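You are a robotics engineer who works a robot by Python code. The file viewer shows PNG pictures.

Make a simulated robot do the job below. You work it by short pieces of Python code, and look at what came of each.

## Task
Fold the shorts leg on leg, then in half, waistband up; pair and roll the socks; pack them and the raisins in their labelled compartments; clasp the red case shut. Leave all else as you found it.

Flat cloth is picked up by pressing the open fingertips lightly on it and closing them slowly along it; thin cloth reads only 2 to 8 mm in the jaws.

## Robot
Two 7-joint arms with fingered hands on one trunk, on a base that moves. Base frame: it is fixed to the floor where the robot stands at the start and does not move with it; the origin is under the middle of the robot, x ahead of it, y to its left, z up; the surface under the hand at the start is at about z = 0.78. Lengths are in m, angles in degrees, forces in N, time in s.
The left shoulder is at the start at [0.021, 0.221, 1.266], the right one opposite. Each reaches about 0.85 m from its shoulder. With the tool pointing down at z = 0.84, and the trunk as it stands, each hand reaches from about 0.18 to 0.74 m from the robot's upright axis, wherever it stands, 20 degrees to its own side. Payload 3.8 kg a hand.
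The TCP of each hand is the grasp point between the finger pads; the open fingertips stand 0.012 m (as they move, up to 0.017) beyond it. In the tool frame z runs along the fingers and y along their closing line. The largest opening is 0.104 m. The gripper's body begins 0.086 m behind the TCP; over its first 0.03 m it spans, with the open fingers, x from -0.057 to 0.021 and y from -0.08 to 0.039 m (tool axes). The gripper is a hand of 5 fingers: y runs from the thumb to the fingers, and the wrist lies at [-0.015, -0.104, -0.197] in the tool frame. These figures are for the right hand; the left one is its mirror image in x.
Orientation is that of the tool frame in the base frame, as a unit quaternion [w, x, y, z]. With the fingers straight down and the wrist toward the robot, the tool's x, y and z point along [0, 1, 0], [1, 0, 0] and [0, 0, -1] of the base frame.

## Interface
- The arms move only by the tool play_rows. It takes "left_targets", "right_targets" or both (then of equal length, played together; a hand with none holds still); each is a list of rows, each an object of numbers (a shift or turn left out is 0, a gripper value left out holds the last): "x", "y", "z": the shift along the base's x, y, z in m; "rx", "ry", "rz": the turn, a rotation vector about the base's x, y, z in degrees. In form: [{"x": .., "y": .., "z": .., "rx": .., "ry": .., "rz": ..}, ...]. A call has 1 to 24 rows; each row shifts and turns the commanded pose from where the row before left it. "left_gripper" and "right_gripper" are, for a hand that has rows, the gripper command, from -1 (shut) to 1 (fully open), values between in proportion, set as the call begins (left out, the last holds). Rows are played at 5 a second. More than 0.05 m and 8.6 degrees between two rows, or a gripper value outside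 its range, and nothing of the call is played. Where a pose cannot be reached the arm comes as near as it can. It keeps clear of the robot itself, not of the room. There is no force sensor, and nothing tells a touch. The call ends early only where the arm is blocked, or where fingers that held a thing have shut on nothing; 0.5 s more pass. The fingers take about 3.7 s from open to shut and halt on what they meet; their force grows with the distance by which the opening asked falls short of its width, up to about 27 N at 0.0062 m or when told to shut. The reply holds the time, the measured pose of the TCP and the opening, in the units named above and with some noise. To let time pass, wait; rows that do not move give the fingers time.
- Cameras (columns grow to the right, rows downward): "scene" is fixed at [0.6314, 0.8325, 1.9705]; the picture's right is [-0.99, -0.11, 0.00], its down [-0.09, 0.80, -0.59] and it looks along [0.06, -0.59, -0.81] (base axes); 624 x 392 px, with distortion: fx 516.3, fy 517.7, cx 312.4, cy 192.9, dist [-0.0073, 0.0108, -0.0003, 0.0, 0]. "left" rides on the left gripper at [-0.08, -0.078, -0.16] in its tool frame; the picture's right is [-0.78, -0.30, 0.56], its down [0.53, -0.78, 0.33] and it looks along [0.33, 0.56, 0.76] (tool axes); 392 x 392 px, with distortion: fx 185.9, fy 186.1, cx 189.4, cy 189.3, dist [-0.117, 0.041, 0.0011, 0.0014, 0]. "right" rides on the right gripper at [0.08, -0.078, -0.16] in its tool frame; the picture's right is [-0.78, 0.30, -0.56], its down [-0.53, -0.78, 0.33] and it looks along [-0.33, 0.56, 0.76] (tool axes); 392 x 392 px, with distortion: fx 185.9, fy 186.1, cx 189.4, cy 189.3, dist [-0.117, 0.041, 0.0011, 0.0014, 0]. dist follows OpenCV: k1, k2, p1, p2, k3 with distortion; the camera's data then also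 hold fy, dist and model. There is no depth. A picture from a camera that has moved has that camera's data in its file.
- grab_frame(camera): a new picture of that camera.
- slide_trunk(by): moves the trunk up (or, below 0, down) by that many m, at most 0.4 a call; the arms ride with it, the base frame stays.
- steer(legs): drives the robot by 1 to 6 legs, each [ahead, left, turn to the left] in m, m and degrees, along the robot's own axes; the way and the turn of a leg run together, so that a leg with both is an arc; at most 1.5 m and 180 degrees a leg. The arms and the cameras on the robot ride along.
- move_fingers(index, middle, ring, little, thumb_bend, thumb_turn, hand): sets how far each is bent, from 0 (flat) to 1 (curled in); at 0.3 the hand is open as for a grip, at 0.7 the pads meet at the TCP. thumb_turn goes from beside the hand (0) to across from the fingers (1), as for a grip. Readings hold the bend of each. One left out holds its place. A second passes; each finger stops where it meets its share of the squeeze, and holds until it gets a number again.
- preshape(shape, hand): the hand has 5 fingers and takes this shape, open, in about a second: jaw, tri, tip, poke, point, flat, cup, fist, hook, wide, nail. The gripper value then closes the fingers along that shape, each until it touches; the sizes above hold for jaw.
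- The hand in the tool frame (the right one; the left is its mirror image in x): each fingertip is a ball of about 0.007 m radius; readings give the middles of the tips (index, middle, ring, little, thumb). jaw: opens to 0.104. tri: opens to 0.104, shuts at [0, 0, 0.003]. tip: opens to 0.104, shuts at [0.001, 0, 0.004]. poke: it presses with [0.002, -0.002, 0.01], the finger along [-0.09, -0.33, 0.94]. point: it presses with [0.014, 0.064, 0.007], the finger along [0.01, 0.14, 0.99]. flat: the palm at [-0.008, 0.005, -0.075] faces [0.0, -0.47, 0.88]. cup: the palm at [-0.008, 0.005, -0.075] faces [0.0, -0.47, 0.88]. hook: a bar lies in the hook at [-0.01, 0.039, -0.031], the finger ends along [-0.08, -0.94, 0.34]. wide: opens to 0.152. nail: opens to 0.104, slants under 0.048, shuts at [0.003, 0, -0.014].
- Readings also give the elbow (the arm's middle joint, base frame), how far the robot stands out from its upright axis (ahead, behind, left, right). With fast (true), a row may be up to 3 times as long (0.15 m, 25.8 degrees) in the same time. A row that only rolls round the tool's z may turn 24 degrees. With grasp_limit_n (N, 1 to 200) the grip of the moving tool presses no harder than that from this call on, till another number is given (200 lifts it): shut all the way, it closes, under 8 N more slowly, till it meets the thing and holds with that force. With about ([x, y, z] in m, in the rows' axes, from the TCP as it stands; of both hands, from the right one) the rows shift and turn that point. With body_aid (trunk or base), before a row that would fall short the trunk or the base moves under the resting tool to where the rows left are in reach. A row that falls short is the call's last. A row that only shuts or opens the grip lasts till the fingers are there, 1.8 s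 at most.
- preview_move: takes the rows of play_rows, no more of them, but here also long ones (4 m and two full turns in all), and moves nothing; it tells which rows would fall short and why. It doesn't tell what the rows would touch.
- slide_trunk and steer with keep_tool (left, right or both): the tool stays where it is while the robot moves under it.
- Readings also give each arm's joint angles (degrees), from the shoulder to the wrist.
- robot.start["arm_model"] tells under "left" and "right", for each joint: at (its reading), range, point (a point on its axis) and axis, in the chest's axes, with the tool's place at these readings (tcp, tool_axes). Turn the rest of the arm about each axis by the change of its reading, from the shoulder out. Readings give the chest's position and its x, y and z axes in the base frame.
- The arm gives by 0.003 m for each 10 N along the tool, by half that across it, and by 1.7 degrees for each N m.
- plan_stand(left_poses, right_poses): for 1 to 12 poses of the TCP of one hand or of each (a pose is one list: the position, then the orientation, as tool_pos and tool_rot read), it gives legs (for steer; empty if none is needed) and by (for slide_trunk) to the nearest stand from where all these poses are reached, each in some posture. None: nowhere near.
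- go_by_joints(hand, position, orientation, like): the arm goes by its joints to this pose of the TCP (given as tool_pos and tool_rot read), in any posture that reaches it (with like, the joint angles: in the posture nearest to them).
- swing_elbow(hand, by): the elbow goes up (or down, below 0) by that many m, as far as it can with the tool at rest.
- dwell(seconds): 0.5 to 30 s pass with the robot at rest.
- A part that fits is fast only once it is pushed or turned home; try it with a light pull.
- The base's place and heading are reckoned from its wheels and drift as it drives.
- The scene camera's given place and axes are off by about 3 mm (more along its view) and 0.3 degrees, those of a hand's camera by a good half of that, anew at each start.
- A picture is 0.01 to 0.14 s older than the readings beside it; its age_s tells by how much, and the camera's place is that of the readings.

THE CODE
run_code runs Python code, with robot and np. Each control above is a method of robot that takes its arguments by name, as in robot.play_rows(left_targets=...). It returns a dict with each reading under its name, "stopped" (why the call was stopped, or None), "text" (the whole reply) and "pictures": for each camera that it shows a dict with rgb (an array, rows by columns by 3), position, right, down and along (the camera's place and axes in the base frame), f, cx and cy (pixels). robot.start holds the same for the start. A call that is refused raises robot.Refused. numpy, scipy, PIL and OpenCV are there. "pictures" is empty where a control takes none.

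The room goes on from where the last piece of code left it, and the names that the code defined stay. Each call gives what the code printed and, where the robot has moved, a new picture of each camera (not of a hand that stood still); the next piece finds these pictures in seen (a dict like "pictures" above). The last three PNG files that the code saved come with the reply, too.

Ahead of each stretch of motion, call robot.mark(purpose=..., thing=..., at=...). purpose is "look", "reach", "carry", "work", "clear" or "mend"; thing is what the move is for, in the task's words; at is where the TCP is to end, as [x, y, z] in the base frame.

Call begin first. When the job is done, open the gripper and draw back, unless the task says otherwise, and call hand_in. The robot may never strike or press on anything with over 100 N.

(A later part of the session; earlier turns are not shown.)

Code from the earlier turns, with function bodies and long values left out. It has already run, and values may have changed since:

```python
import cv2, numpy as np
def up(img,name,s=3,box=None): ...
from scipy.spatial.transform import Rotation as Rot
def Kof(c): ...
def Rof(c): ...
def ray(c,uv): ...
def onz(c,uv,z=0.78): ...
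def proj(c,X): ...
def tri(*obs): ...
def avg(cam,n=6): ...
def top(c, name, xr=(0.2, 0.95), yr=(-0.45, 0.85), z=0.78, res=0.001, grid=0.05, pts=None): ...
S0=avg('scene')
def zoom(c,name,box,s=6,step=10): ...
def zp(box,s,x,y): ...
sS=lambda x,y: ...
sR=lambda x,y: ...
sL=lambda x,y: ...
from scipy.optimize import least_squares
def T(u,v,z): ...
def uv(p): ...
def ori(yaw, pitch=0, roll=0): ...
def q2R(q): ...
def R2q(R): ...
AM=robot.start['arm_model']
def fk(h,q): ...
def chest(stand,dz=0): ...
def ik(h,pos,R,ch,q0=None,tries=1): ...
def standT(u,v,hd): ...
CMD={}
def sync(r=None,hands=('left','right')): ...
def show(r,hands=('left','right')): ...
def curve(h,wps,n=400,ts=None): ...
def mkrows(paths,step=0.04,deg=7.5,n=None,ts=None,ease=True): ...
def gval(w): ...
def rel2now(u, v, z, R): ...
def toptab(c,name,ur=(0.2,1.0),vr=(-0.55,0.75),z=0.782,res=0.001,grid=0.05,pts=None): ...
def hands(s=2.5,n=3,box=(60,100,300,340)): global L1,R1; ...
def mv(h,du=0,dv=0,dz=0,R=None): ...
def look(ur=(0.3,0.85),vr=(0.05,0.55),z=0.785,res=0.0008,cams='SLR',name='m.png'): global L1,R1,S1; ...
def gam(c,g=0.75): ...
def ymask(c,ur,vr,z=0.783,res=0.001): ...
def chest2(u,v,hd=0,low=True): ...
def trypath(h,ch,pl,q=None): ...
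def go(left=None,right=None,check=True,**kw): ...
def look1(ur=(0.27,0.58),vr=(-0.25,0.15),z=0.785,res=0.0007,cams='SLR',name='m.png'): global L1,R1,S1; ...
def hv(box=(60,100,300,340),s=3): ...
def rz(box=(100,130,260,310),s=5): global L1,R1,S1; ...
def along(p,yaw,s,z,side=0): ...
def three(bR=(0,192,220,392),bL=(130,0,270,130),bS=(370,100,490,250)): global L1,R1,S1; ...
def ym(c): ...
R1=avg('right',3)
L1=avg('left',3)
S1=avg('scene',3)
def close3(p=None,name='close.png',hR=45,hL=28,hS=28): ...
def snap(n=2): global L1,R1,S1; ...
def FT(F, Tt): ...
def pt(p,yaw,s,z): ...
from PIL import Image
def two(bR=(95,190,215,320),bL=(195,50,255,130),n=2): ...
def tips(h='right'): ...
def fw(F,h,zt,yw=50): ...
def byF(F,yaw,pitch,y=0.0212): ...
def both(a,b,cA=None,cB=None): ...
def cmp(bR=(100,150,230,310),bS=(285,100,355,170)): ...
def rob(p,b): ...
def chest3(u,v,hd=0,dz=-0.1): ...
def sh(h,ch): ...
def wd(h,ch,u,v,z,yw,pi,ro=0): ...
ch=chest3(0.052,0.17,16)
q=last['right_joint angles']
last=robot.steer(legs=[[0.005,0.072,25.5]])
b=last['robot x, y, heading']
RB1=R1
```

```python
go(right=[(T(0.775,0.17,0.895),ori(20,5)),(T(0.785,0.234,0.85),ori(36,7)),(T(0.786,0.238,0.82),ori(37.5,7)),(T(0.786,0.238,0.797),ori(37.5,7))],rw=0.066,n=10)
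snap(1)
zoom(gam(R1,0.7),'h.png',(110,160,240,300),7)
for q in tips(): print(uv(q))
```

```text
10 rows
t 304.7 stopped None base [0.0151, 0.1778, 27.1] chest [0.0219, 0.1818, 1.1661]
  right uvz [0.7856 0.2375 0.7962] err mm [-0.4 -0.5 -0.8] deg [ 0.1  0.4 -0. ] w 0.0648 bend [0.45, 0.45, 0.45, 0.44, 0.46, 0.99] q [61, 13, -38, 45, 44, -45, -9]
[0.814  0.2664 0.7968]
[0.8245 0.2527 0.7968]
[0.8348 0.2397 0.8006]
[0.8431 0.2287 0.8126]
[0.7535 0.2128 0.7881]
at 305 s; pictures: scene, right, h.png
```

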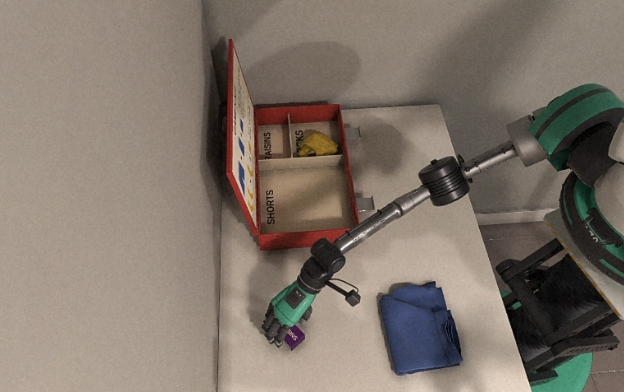

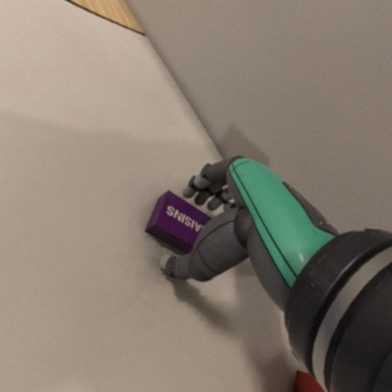

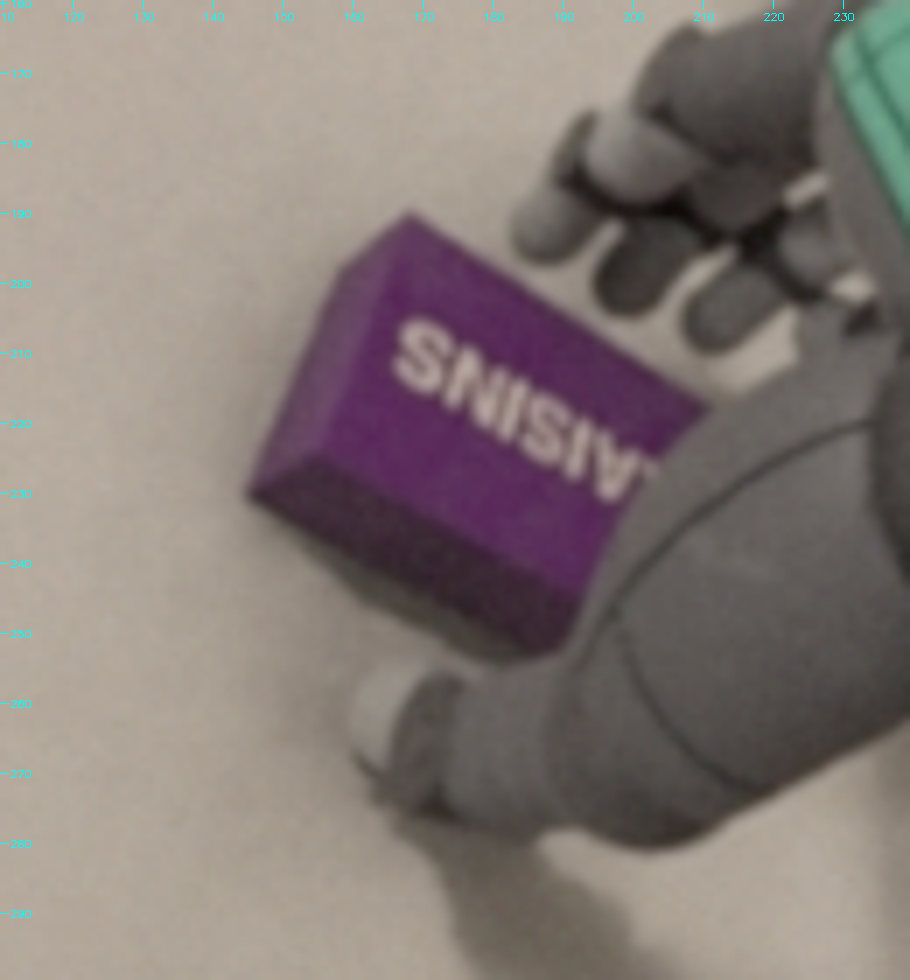

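```python
p=CMD['right']
go(right=[p,p],rw=0,n=5,ease=False,grasp_limit_n=9)
robot.mark(purpose='carry',thing='raisins',at=T(0.79,-0.315,0.80).tolist())
go(right=[(T(0.783,0.235,0.83),ori(36,8))],n=3)
snap(1)
zoom(gam(R1,0.7),'h.png',(110,160,240,300),7)
print(np.round(last['right_fingertips'],4))
```

```text
5 rows
t 307.1 stopped None base [0.0151, 0.1778, 27.1] chest [0.0218, 0.1816, 1.1661]
  right uvz [0.7857 0.237  0.7967] err mm [-0.3 -1.  -0.3] deg [ 0.1  0.3 -0. ] w 0.0385 bend [0.55, 0.56, 0.56, 0.6, 0.55, 1.0] q [61, 13, -38, 45, 44, -46, -9]
3 rows
t 308.1 stopped None base [0.0151, 0.1778, 27.1] chest [0.0219, 0.1817, 1.1661]
  right uvz [0.7829 0.2338 0.8301] err mm [-0.1 -1.2  0.1] deg [-0.  -0.1  0.1] w 0.0385 bend [0.55, 0.56, 0.56, 0.6, 0.55, 1.0] q [60, 16, -38, 55, 40, -50, -2]
[[ 0.0055  0.0255  0.0038]
 [-0.0112  0.0258  0.0044]
 [-0.0276  0.0263  0.0004]
 [-0.0436  0.0222 -0.0124]
 [-0.0001 -0.0288  0.0029]]
at 308 s; pictures: scene, right, h.png
```

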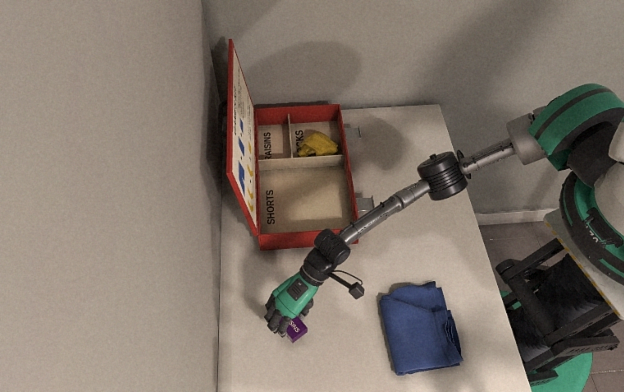

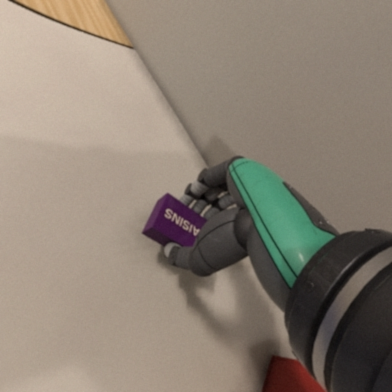

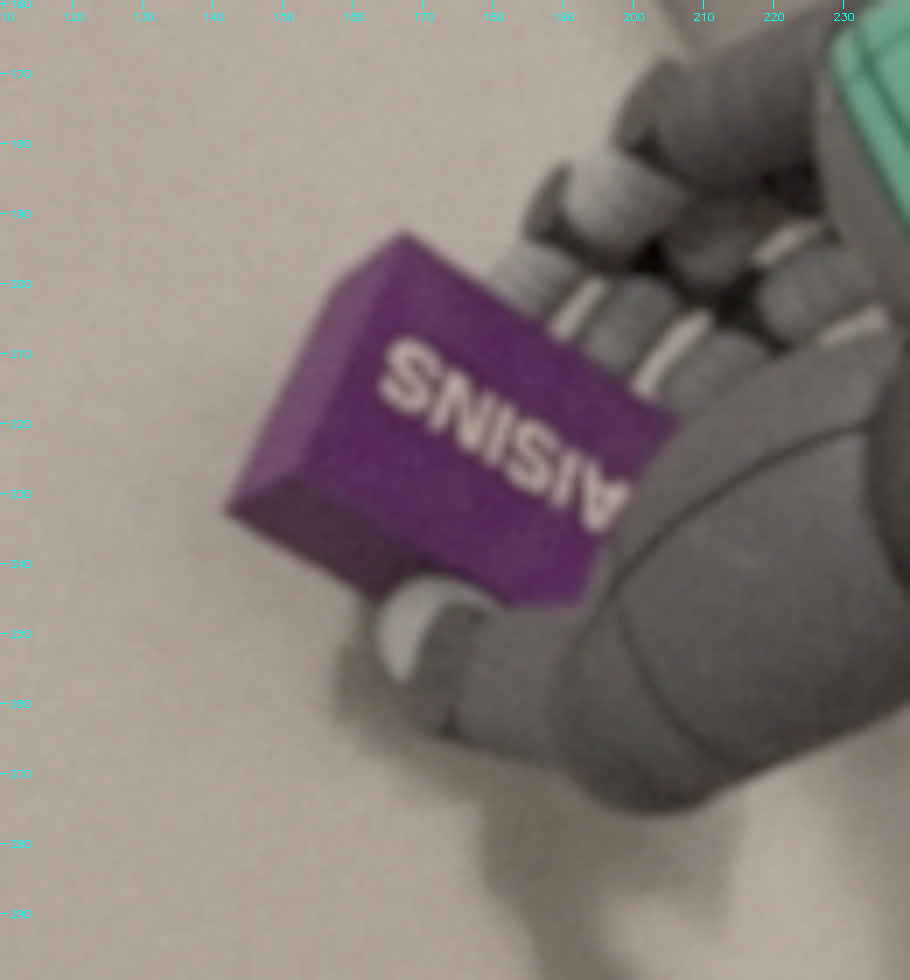

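```python
go(right=[(T(0.765,0.17,0.895),ori(25,12)),(T(0.745,-0.05,0.91),ori(-12,14)),(T(0.765,-0.25,0.90),ori(-46,14)),(T(0.783,-0.308,0.868),ori(-55,13))],n=16)
snap(3)
print(uv(np.array(last['right_elbow'])))
a=toptab(gam(R1),None,(0.66,0.9),(-0.46,-0.18),0.784,0.0004,0.02)
b=toptab(gam(R1),None,(0.66,0.9),(-0.46,-0.18),0.824,0.0004,0.02)
Image.fromarray(np.hstack([a,b])).save('m.png')
```

```text
STOPPED time_s: 309.1
left_tool_pos: [0.2631, 0.5848, 0.9104]
left_tool_rot: [0.002, 0.889, 0.457, 0.001]
left_width: 0.0425
left_shape: jaw
left_bend: [0.54, 0.54, 0.54, 0.54, 0.54, 1.0]
left_fingertips: [[-0.0064, 0.0286, 0.0039], [0.0116, 0.0278, 0.004], [0.0268, 0.0297, 0.0001], [0.0423, 0.0302, -0.0127], [-0.0009, -0.0286, 0.0028]]
left_joint angles: [74.3, 87.8, -76.4, 122.3, 105.6, -50.7, -36.6]
left_elbow: [-0.1389, 0.674, 1.152]
right_tool_pos: [0.7192, 0.3162, 0.8922]
right_tool_rot: [0.044, 0.449, 0.888, 0.092]
right_width: 0.0232
right_shape: jaw
right_bend: [0.62, 0.6, 0.6, 0.64, 0.61, 1.0]
right_fingertips: [[0.0063, 0.0186, 0.0041], [-0.0112, 0.0203, 0.0035], [-0.028, 0.0205, 0.0006], [-0.0433, 0.0175, -0.0123], [0.0004, -0.0178, 0.0031]]
right_joint angles: [52.7, 29.0, -34.6, 79.4, 32.4, -58.8, 17.1]
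right_elbow: [0.3971, -0.019, 0.9942]
right joints allow a turn about the tool's z of: [100.0, -70.0]
trunk travel left (down, up): [-0.239, 0.218]
robot x, y, heading: [0.0151, 0.1778, 27.1]
stands out: [0.74, 0.37, 0.58, 0.43]
chest position: [0.0215, 0.1809, 1.1663]
chest axes: [[0.8848, 0.4489, -0.1249], [-0.4524, 0.8918, 0.0003], [0.1115, 0.0563, 0.9922]]
stopped in row 4 (right hand): the held thing left the tool; the commanded pose is now the measured one
t 309.1 stopped stopped in row 4 (right hand): the held thing left the tool; the commanded pose is now the measured one base [0.0151, 0.1778, 27.1] chest [0.0215, 0.1809, 1.1663]
  left uvz [0.3699 0.5239 0.9104] err mm [-0.3 -1.1  0.3] deg [0. 0. 0.] w 0.0425 bend [0.54, 0.54, 0.54, 0.54, 0.54, 1.0] q [74, 88, -76, 122, 106, -51, -37]
  right uvz [0.7663 0.1732 0.8922] err mm [-16.7 481.2  24.2] deg [ 0.4  1.4 80.4] w 0.0232 bend [0.62, 0.6, 0.6, 0.64, 0.61, 1.0] q [53, 29, -35, 79, 32, -59, 17]
[ 0.3862 -0.0944  0.9942]
at 310 s; pictures: scene, right, m.png
```

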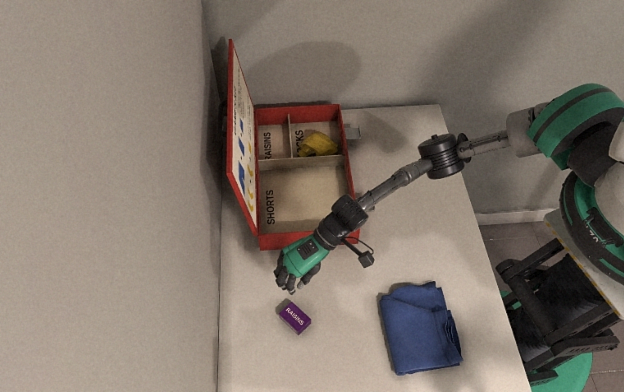

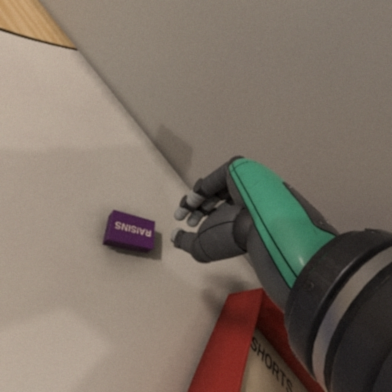

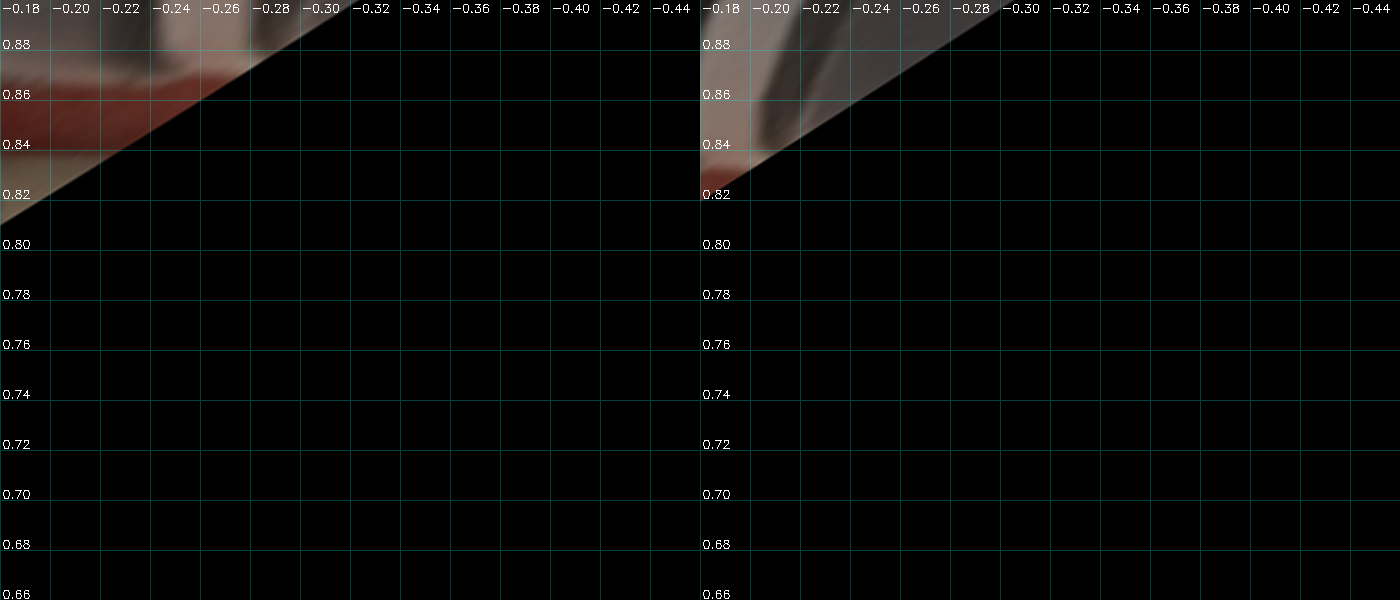

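```python
p0=np.array(last['right_tool_pos']); Rt=q2R(last['right_tool_rot'])
ct=dict(R1); ct['position']=Rt.inv().apply(np.array(R1['position'])-p0)
for k in('right','down','along'): ct[k]=Rt.inv().apply(R1[k])
def fit(obs,c,x0):
    def f(x):
        R=Rot.from_rotvec(x[3:6]); return np.concatenate([proj(c,x[:3]+R.apply(np.array(m)*[0.0315,0.0208,0.0115]))[0]-np.array(o) for m,o in obs])
    s=least_squares(f,x0); return s.x,np.abs(s.fun).max()
for nm,obs in (('before',[((1,1,-1),(168,189.5)),((1,-1,-1),(155.5,225)),((1,-1,1),(145,230)),((1,1,1),(158,198))]),('lifted',[((1,1,-1),(167,192.5)),((1,-1,-1),(153,227)),((1,-1,1),(141.7,232.5)),((1,1,1),(157,200.5))])):
    x,e=fit(obs,ct,np.zeros(6)); print(nm,x[:3].round(4),np.degrees(x[3:]).round(1),e)
zoom(gam(R1,0.7),'h.png',(90,195,175,265),12,5)
```

```text
before [-0.0009  0.0031  0.0114] [ 4.7  0.9 -2.4] 0.37177467008757503
lifted [ 0.     -0.0024  0.0111] [6.  1.8 0.8] 0.35613896150567825
at 310 s; pictures: h.png
```

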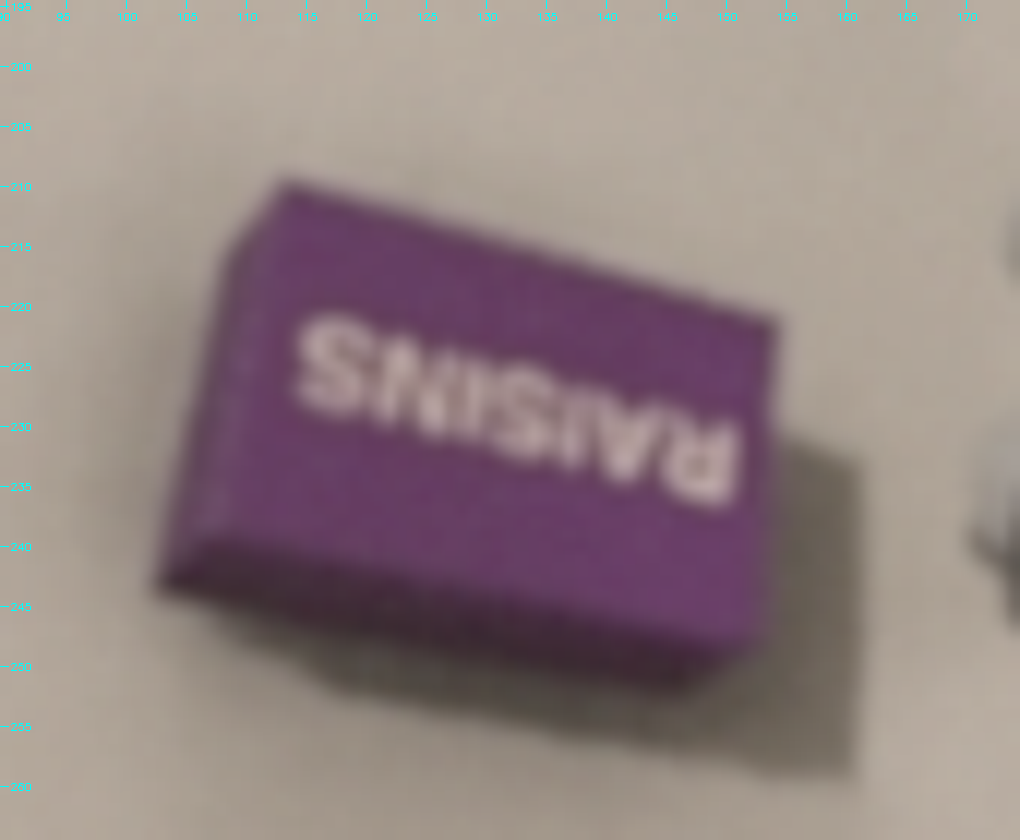

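```python
def camat(p,R):
    c=dict(ct); c['position']=p+R.apply(ct['position'])
    for k in('right','down','along'): c[k]=R.apply(ct[k])
    return c
cg=camat(T(0.7856,0.2375,0.7962),ori(37.5,7))
for a,b in (((20.3,157.2),(168,189.5)),((22.6,188.6),(155.5,225)),((24.5,194.5),(145,230))):
    X,e=tri((RB1,a),(cg,b)); print(uv(X).round(4),e)
for z in (0.792,0.797,0.802):
    P=np.array([uv(onz(R1,a,z)) for a in ((113,209.3),(154.3,220.8),(152.6,248.7),(107,239.3))])
    print(z,P.mean(0).round(4),[round(float(np.linalg.norm(P[i]-P[(i+1)%4])),4) for i in range(4)],np.degrees(np.arctan2(*(P[1]-P[0]+P[2]-P[3])[[1,0]])).round(1))
print([uv(onz(R1,a,z)).round(4) for z in (0.774,0.779) for a in ((102,243.7),(146,252.5))])
print([uv(onz(R1,a,z)).round(4) for z in (0.797,0.802) for a in ((107,239.3),(152.6,248.7))])
```

```text
[0.7842 0.2768 0.7992] [0.0001, 0.0001]
[0.7505 0.2498 0.8013] [0.0005, 0.0005]
[0.751  0.2509 0.7789] [0.0002, 0.0002]
0.792 [0.7736 0.2042 0.792 ] [0.0659, 0.0445, 0.0658, 0.0441] -49.1
0.797 [0.7707 0.2041 0.797 ] [0.0646, 0.0436, 0.0645, 0.0431] -49.1
0.802 [0.7678 0.204  0.802 ] [0.0632, 0.0427, 0.063, 0.0423] -49.1
[array([0.7339, 0.215 , 0.774 ]), array([0.7764, 0.165 , 0.774 ]), array([0.732 , 0.2146, 0.779 ]), array([0.7736, 0.1657, 0.779 ])]
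[array([0.7334, 0.2142, 0.797 ]), array([0.7754, 0.1653, 0.797 ]), array([0.7313, 0.2138, 0.802 ]), array([0.7724, 0.166 , 0.802 ])]
at 310 s; pictures: none, as the robot has not moved
```

```python
c=(0.7715,0.2015)
robot.mark(purpose='mend',thing='raisins',at=T(*c,0.7915).tolist())
go(right=[(T(0.769,0.196,0.865),ori(36,4)),(T(*c,0.825),ori(41,0.5)),(T(*c,0.7918),ori(41,0.5))],rw=0.064,n=10,ts=[3.5,7,10],ease=False)
snap(1)
zoom(gam(R1,0.7),'h.png',(110,160,240,300),7)
for q in tips(): print(uv(q))
```

```text
10 rows
t 312.2 stopped None base [0.0151, 0.1778, 27.1] chest [0.0217, 0.1817, 1.1663]
  right uvz [0.7715 0.2017 0.7918] err mm [-0.   0.2  0. ] deg [-0.  -0.1 -0.2] w 0.0648 bend [0.45, 0.45, 0.45, 0.46, 0.45, 1.0] q [61, 17, -39, 47, 48, -53, -14]
[0.7969 0.2318 0.7881]
[0.8077 0.2189 0.7883]
[0.8195 0.2063 0.7927]
[0.8307 0.1957 0.8055]
[0.7418 0.1758 0.7881]
at 312 s; pictures: scene, right, h.png
```

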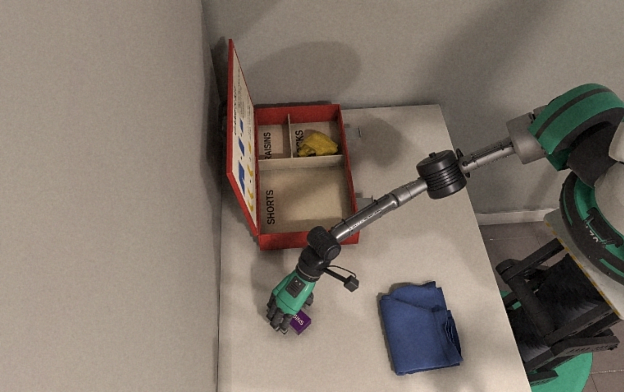

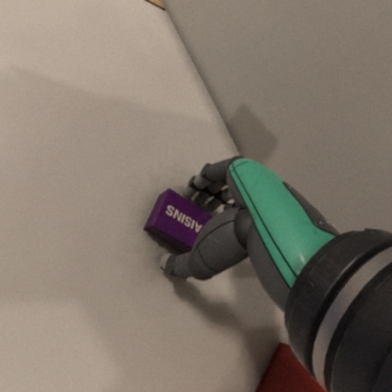

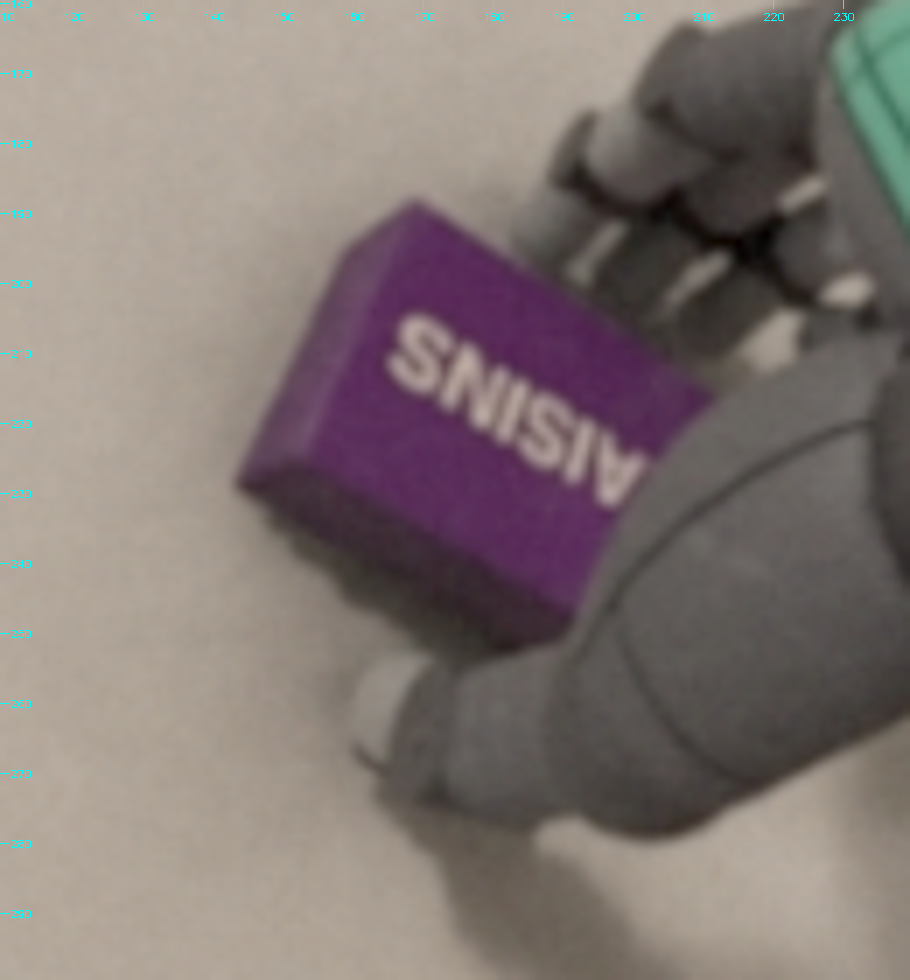

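```python
x,e=fit([((1,1,-1),(168.7,187.5)),((1,-1,-1),(153.3,226)),((1,-1,1),(143,229)),((1,1,1),(158.5,194.5))],ct,np.zeros(6)); print(x[:3].round(4),np.degrees(x[3:]).round(1),e)
p=(T(*c,0.7912),ori(41,0.5))
go(right=[p,p],rw=0,n=5,ts=[1,5],ease=False,grasp_limit_n=14)
robot.mark(purpose='carry',thing='raisins',at=T(0.79,-0.315,0.80).tolist())
go(right=[(T(0.769,0.199,0.82),ori(40,2))],n=4)
snap(1)
zoom(gam(R1,0.7),'h.png',(110,160,240,300),7)
print(np.round(last['right_fingertips'],4))
```

```text
[ 0.0029 -0.0001  0.0034] [-1.   2.1 -2.3] 0.25407267695743485
5 rows
t 314.5 stopped None base [0.0151, 0.1778, 27.1] chest [0.0217, 0.1816, 1.1663]
  right uvz [0.7716 0.2014 0.7904] err mm [ 0.1 -0.1 -0.8] deg [-0.  -0.1 -0.2] w 0.0362 bend [0.56, 0.57, 0.58, 0.62, 0.55, 1.0] q [61, 17, -39, 47, 48, -53, -14]
4 rows
t 315.8 stopped None base [0.0151, 0.1778, 27.1] chest [0.0217, 0.1817, 1.1663]
  right uvz [0.7693 0.1988 0.8198] err mm [ 0.3 -0.2 -0.2] deg [-0.2  0.3 -0. ] w 0.036 bend [0.57, 0.57, 0.58, 0.62, 0.55, 1.0] q [60, 20, -38, 55, 47, -56, -10]
[[ 0.006   0.0249  0.004 ]
 [-0.0115  0.024   0.004 ]
 [-0.028   0.0234  0.0005]
 [-0.0425  0.0204 -0.0114]
 [-0.0007 -0.0299  0.0042]]
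at 316 s; pictures: scene, right, h.png
```

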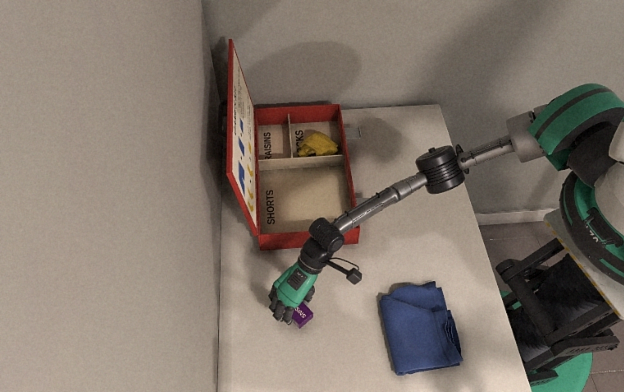

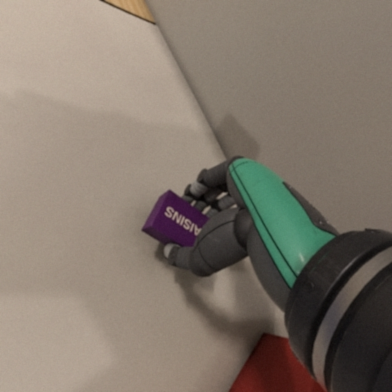

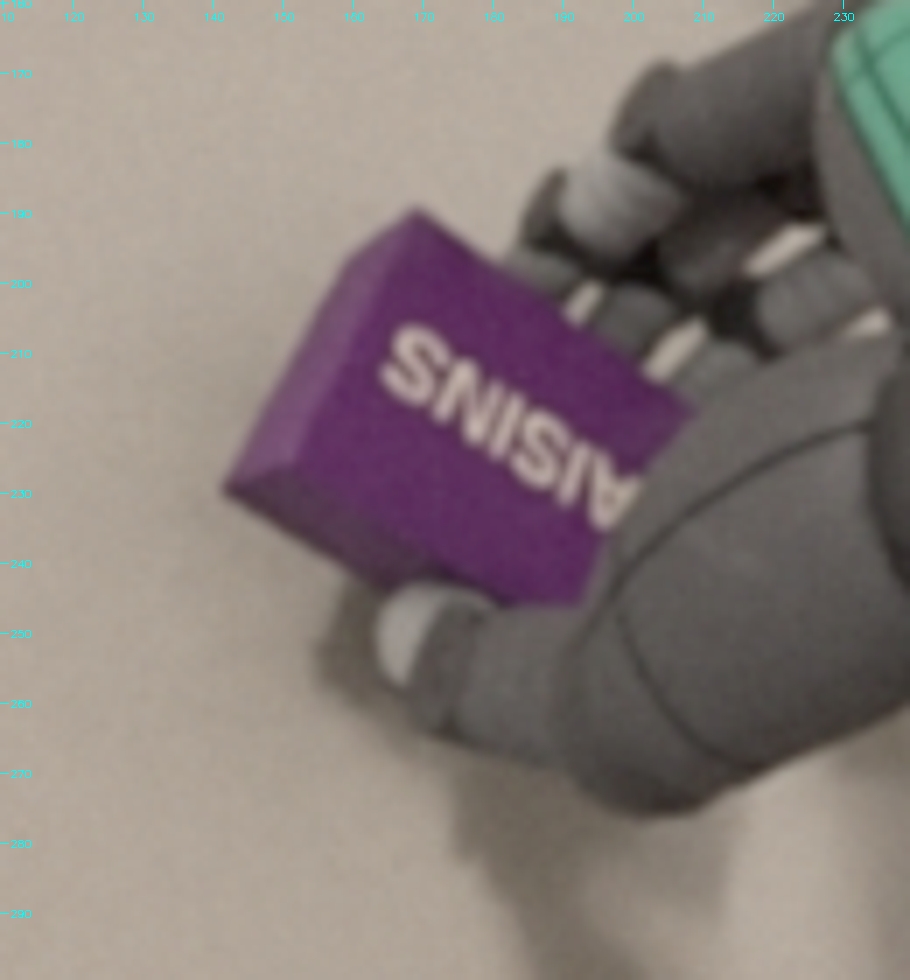

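```python
x,e=fit([((1,1,-1),(169,188.7)),((1,-1,-1),(152,226.5)),((1,-1,1),(141,229.5)),((1,1,1),(159.5,196))],ct,np.zeros(6)); print(x[:3].round(4),np.degrees(x[3:]).round(1),e)
ok=go(right=[(T(0.76,0.15,0.875),ori(30,8)),(T(0.745,0.03,0.892),ori(5,12)),(T(0.745,-0.12,0.888),ori(-24,13)),(T(0.765,-0.25,0.875),ori(-46,13)),(T(0.783,-0.308,0.858),ori(-55,12))],n=22)
snap(3)
print(uv(np.array(last['right_elbow'])))
a=toptab(gam(R1),None,(0.66,0.9),(-0.46,-0.18),0.784,0.0004,0.02)
b=toptab(gam(R1),None,(0.66,0.9),(-0.46,-0.18),0.824,0.0004,0.02)
Image.fromarray(np.hstack([a,b])).save('m.png')
zoom(gam(R1,0.7),'h.png',(110,160,240,300),7)
```

```text
[ 0.0033 -0.0037  0.0018] [-0.5  1.9  1.3] 0.588407471161986
22 rows
t 320.5 stopped None base [0.0151, 0.1778, 27.1] chest [0.0219, 0.1814, 1.167]
  right uvz [ 0.7831 -0.3076  0.8574] err mm [ 0.1  0.4 -0.6] deg [ 0.2  0.3 -0.1] w 0.036 bend [0.57, 0.57, 0.58, 0.62, 0.55, 1.0] q [47, 46, -14, 55, 2, -69, 62]
[ 0.3609 -0.1813  1.021 ]
at 321 s; pictures: scene, right, m.png, h.png
```

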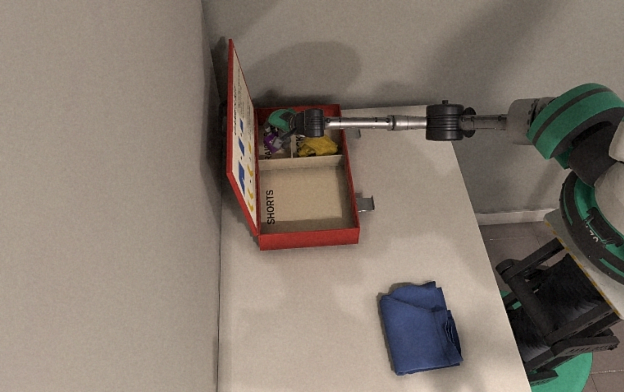

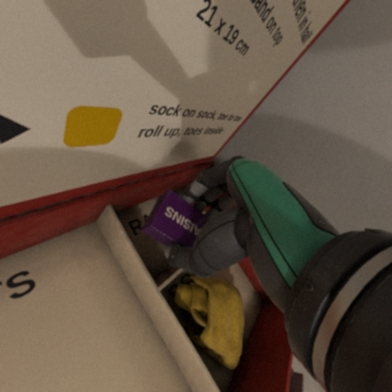

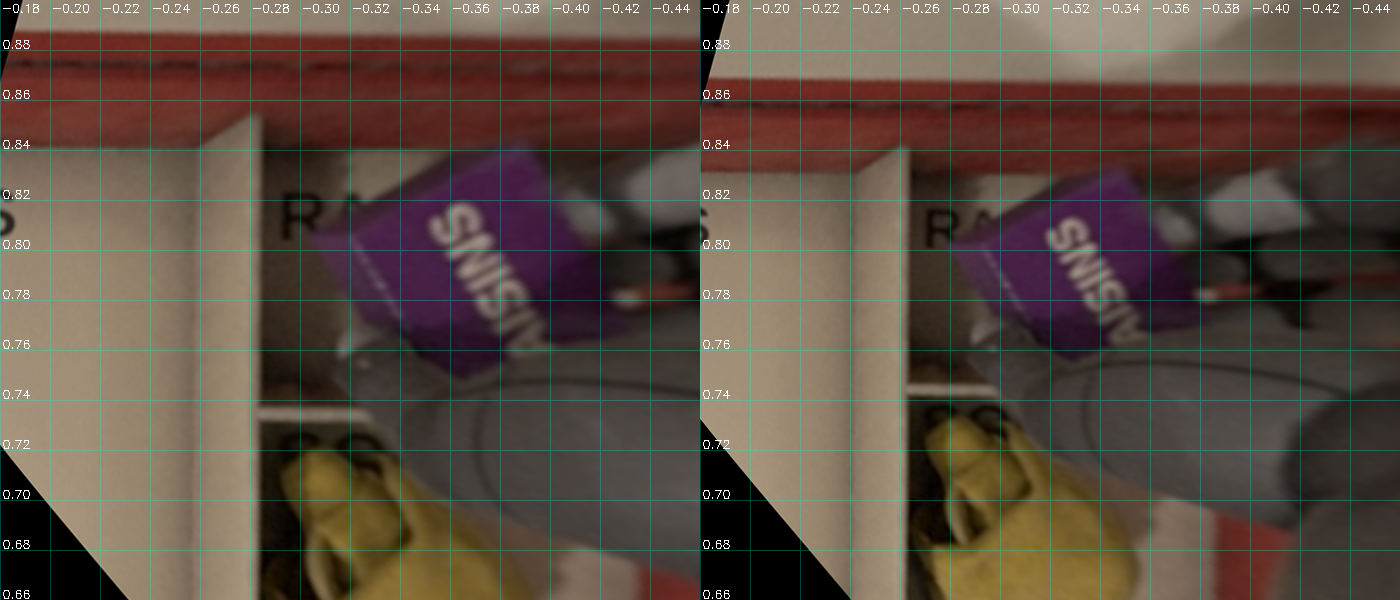

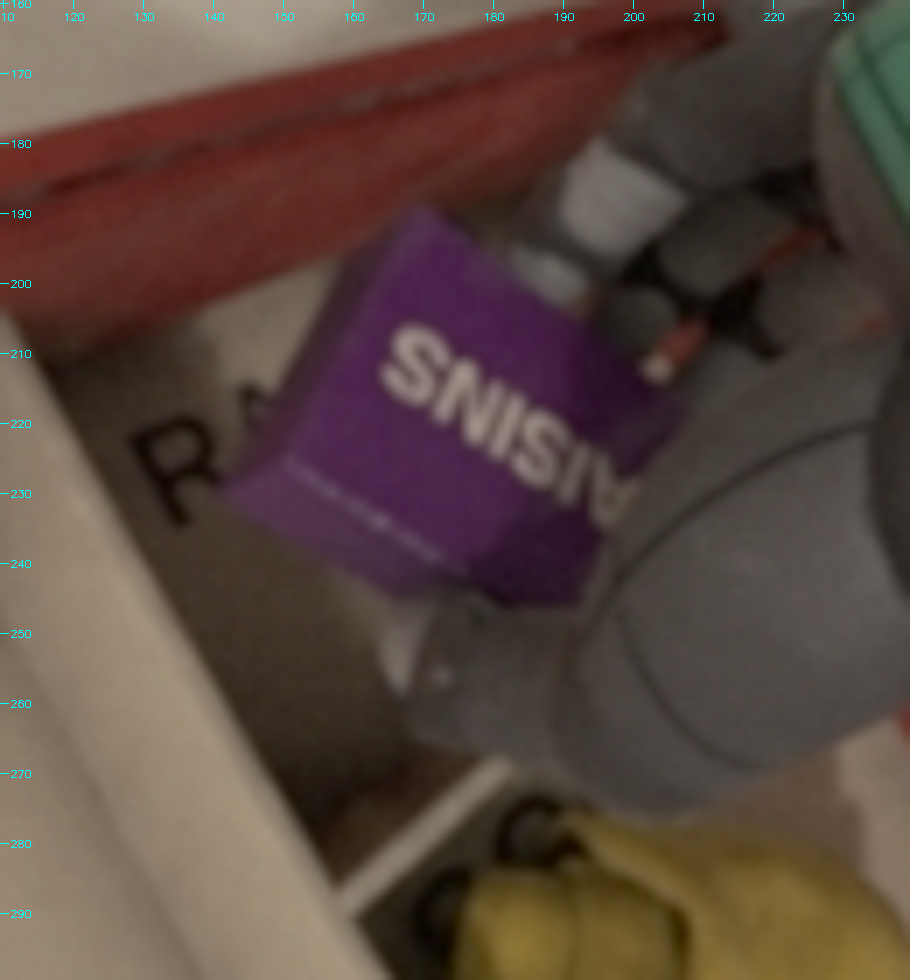

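```python
go(right=[(T(0.791,-0.326,0.846),ori(-55,11)),(T(0.792,-0.329,0.825),ori(-55,10)),(T(0.792,-0.329,0.8025),ori(-55,10))],n=7)
snap(1)
zoom(gam(R1,0.6),'h.png',(110,160,240,300),7)
```

```text
7 rows
t 322.4 stopped None base [0.0151, 0.1778, 27.1] chest [0.0217, 0.1813, 1.167]
  right uvz [ 0.792  -0.3285  0.8021] err mm [-0.   0.5 -0.4] deg [-0.2 -0.1 -0.1] w 0.0352 bend [0.57, 0.56, 0.57, 0.62, 0.55, 1.0] q [54, 41, -16, 35, 0, -56, 61]
at 322 s; pictures: scene, right, h.png
```

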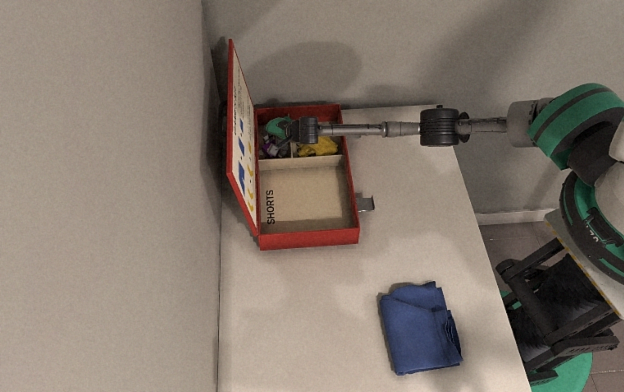

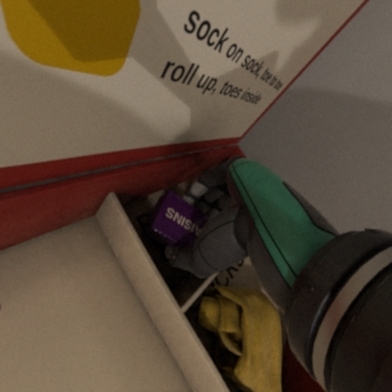

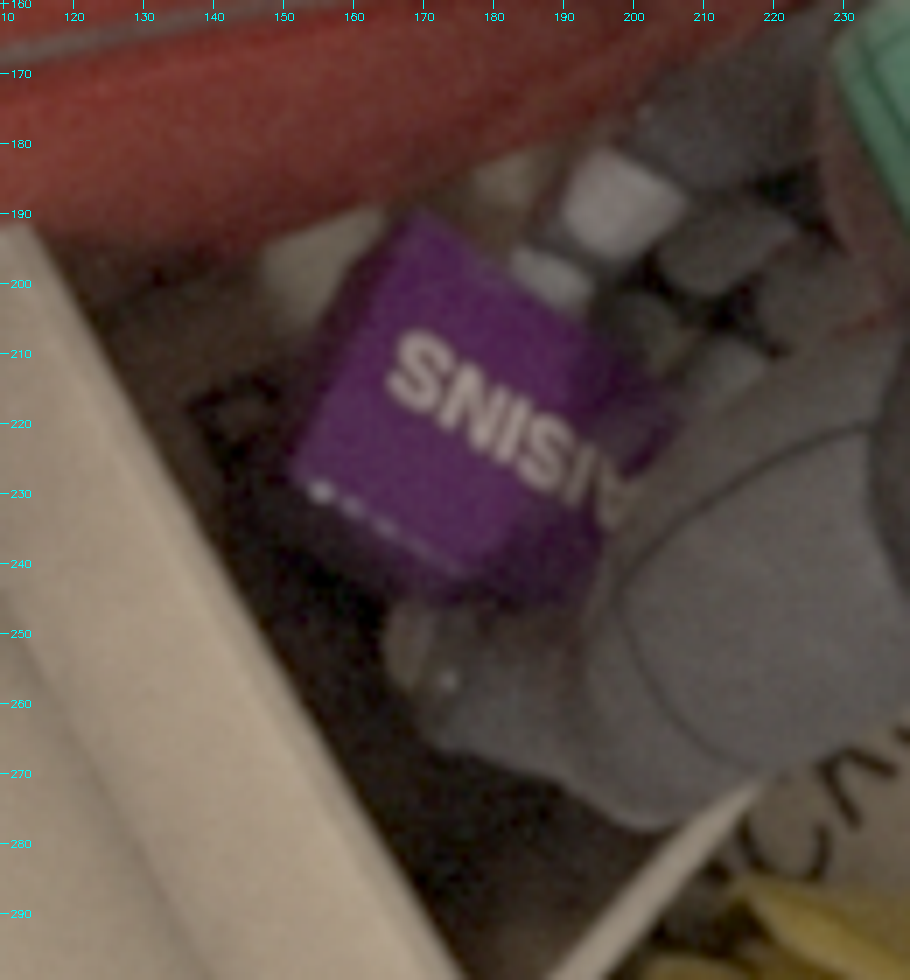

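```python
robot.mark(purpose='clear',thing='raisins',at=T(0.77,-0.29,0.89).tolist())
p=(T(0.792,-0.329,0.8035),ori(-55,10))
go(right=[p,p],rw=0.053,n=4,ease=False,grasp_limit_n=200)
go(right=[(T(0.791,-0.328,0.85),ori(-55,11)),(T(0.765,-0.29,0.895),ori(-48,12))],n=5)
snap(2)
zoom(gam(R1,0.6),'h.png',(90,160,270,380),5)
```

```text
4 rows
t 324.1 stopped None base [0.0151, 0.1778, 27.1] chest [0.0216, 0.1813, 1.167]
  right uvz [ 0.7919 -0.3288  0.8025] err mm [-0.1  0.2 -1. ] deg [-0.3 -0.1 -0.1] w 0.0532 bend [0.5, 0.5, 0.5, 0.5, 0.49, 1.0] q [54, 41, -16, 35, 0, -56, 61]
5 rows
t 325.8 stopped None base [0.0151, 0.1778, 27.1] chest [0.0219, 0.1813, 1.1666]
  right uvz [ 0.7649 -0.2887  0.8941] err mm [-0.1  1.3 -0.9] deg [-0.1  0.1  0. ] w 0.0532 bend [0.5, 0.5, 0.49, 0.5, 0.5, 1.0] q [39, 53, -12, 71, 11, -73, 58]
at 326 s; pictures: scene, right, h.png
```

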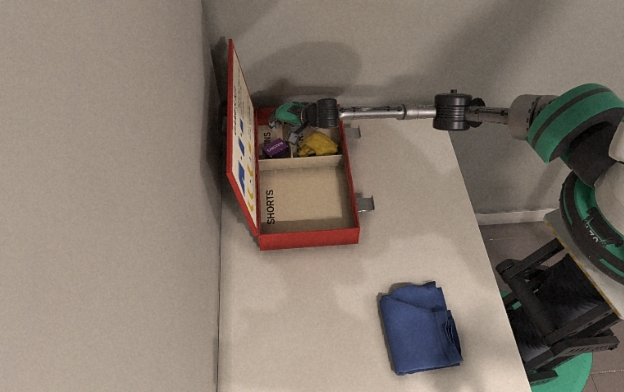

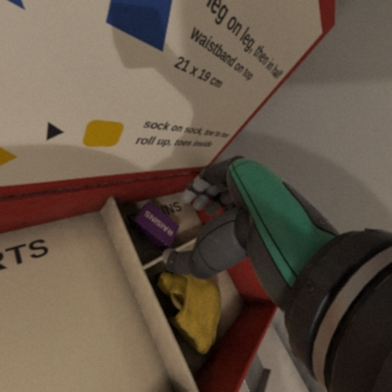

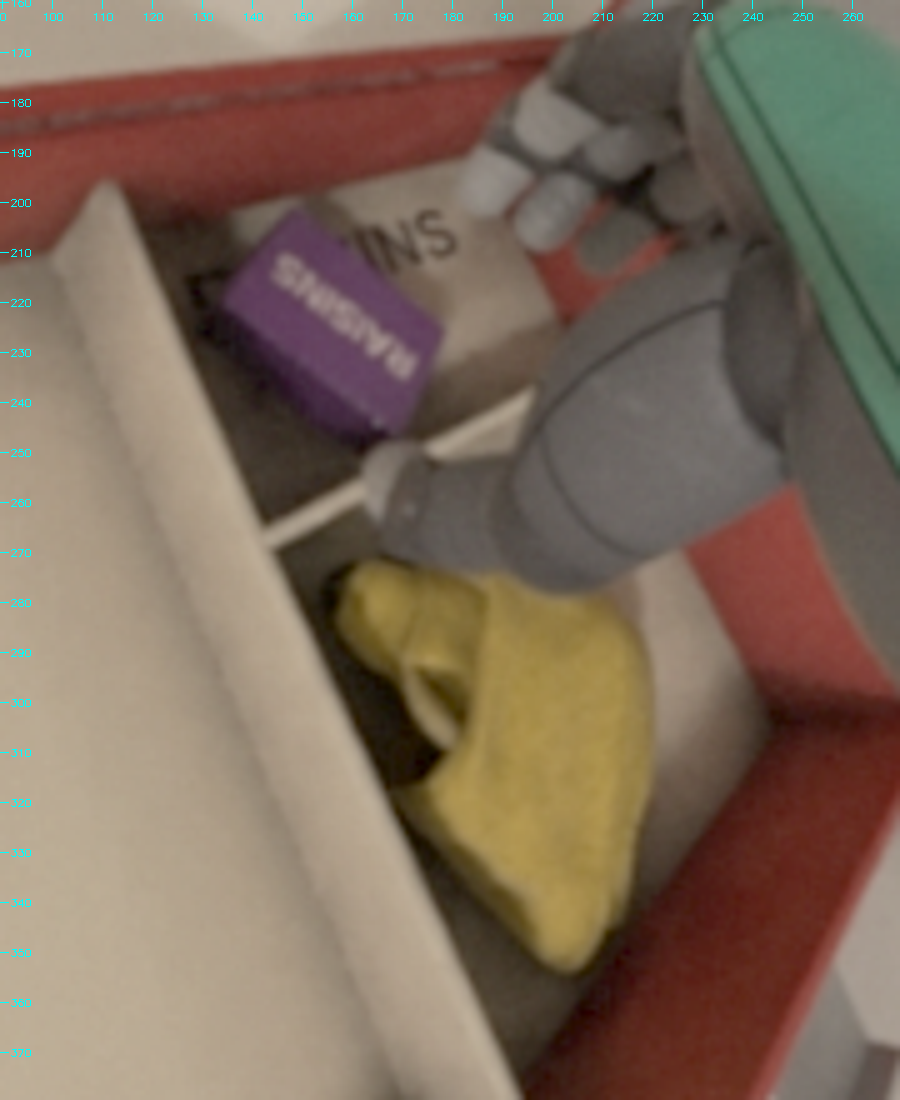

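```python
robot.mark(purpose='reach',thing='shorts',at=T(0.555,0.268,0.793).tolist())
go(right=[(T(0.70,-0.15,0.92),ori(-28,10)),(T(0.60,0.12,0.91),ori(-6,0)),(T(0.56,0.262,0.865),ori(2,-8))],rw=0.05,n=15)
snap(3)
print(uv(np.array(last['right_elbow'])))
a=toptab(gam(R1),None,(0.36,0.62),(0.1,0.4),0.788,0.0004,0.02)
b=toptab(gam(S1),None,(0.36,0.62),(0.1,0.4),0.791,0.0004,0.02)
Image.fromarray(np.hstack([a,b])).save('m.png')
Image.fromarray(np.hstack([cv2.resize(gam(c_,0.7)['rgb'],None,fx=2.2,fy=2.2,interpolation=cv2.INTER_CUBIC) for c_ in (L1,R1)])).save('h.png')
```

```text
17 rows
t 329.7 stopped None base [0.0151, 0.1778, 27.1] chest [0.0215, 0.1812, 1.167]
  right uvz [0.5601 0.262  0.8646] err mm [ 0.1  0.  -0.4] deg [-0.3 -0.1 -0.1] w 0.051 bend [0.51, 0.5, 0.51, 0.51, 0.51, 1.0] q [46, 16, -45, 102, 14, -102, 58]
[ 0.3591 -0.0333  0.9531]
at 330 s; pictures: scene, right, m.png, h.png
```

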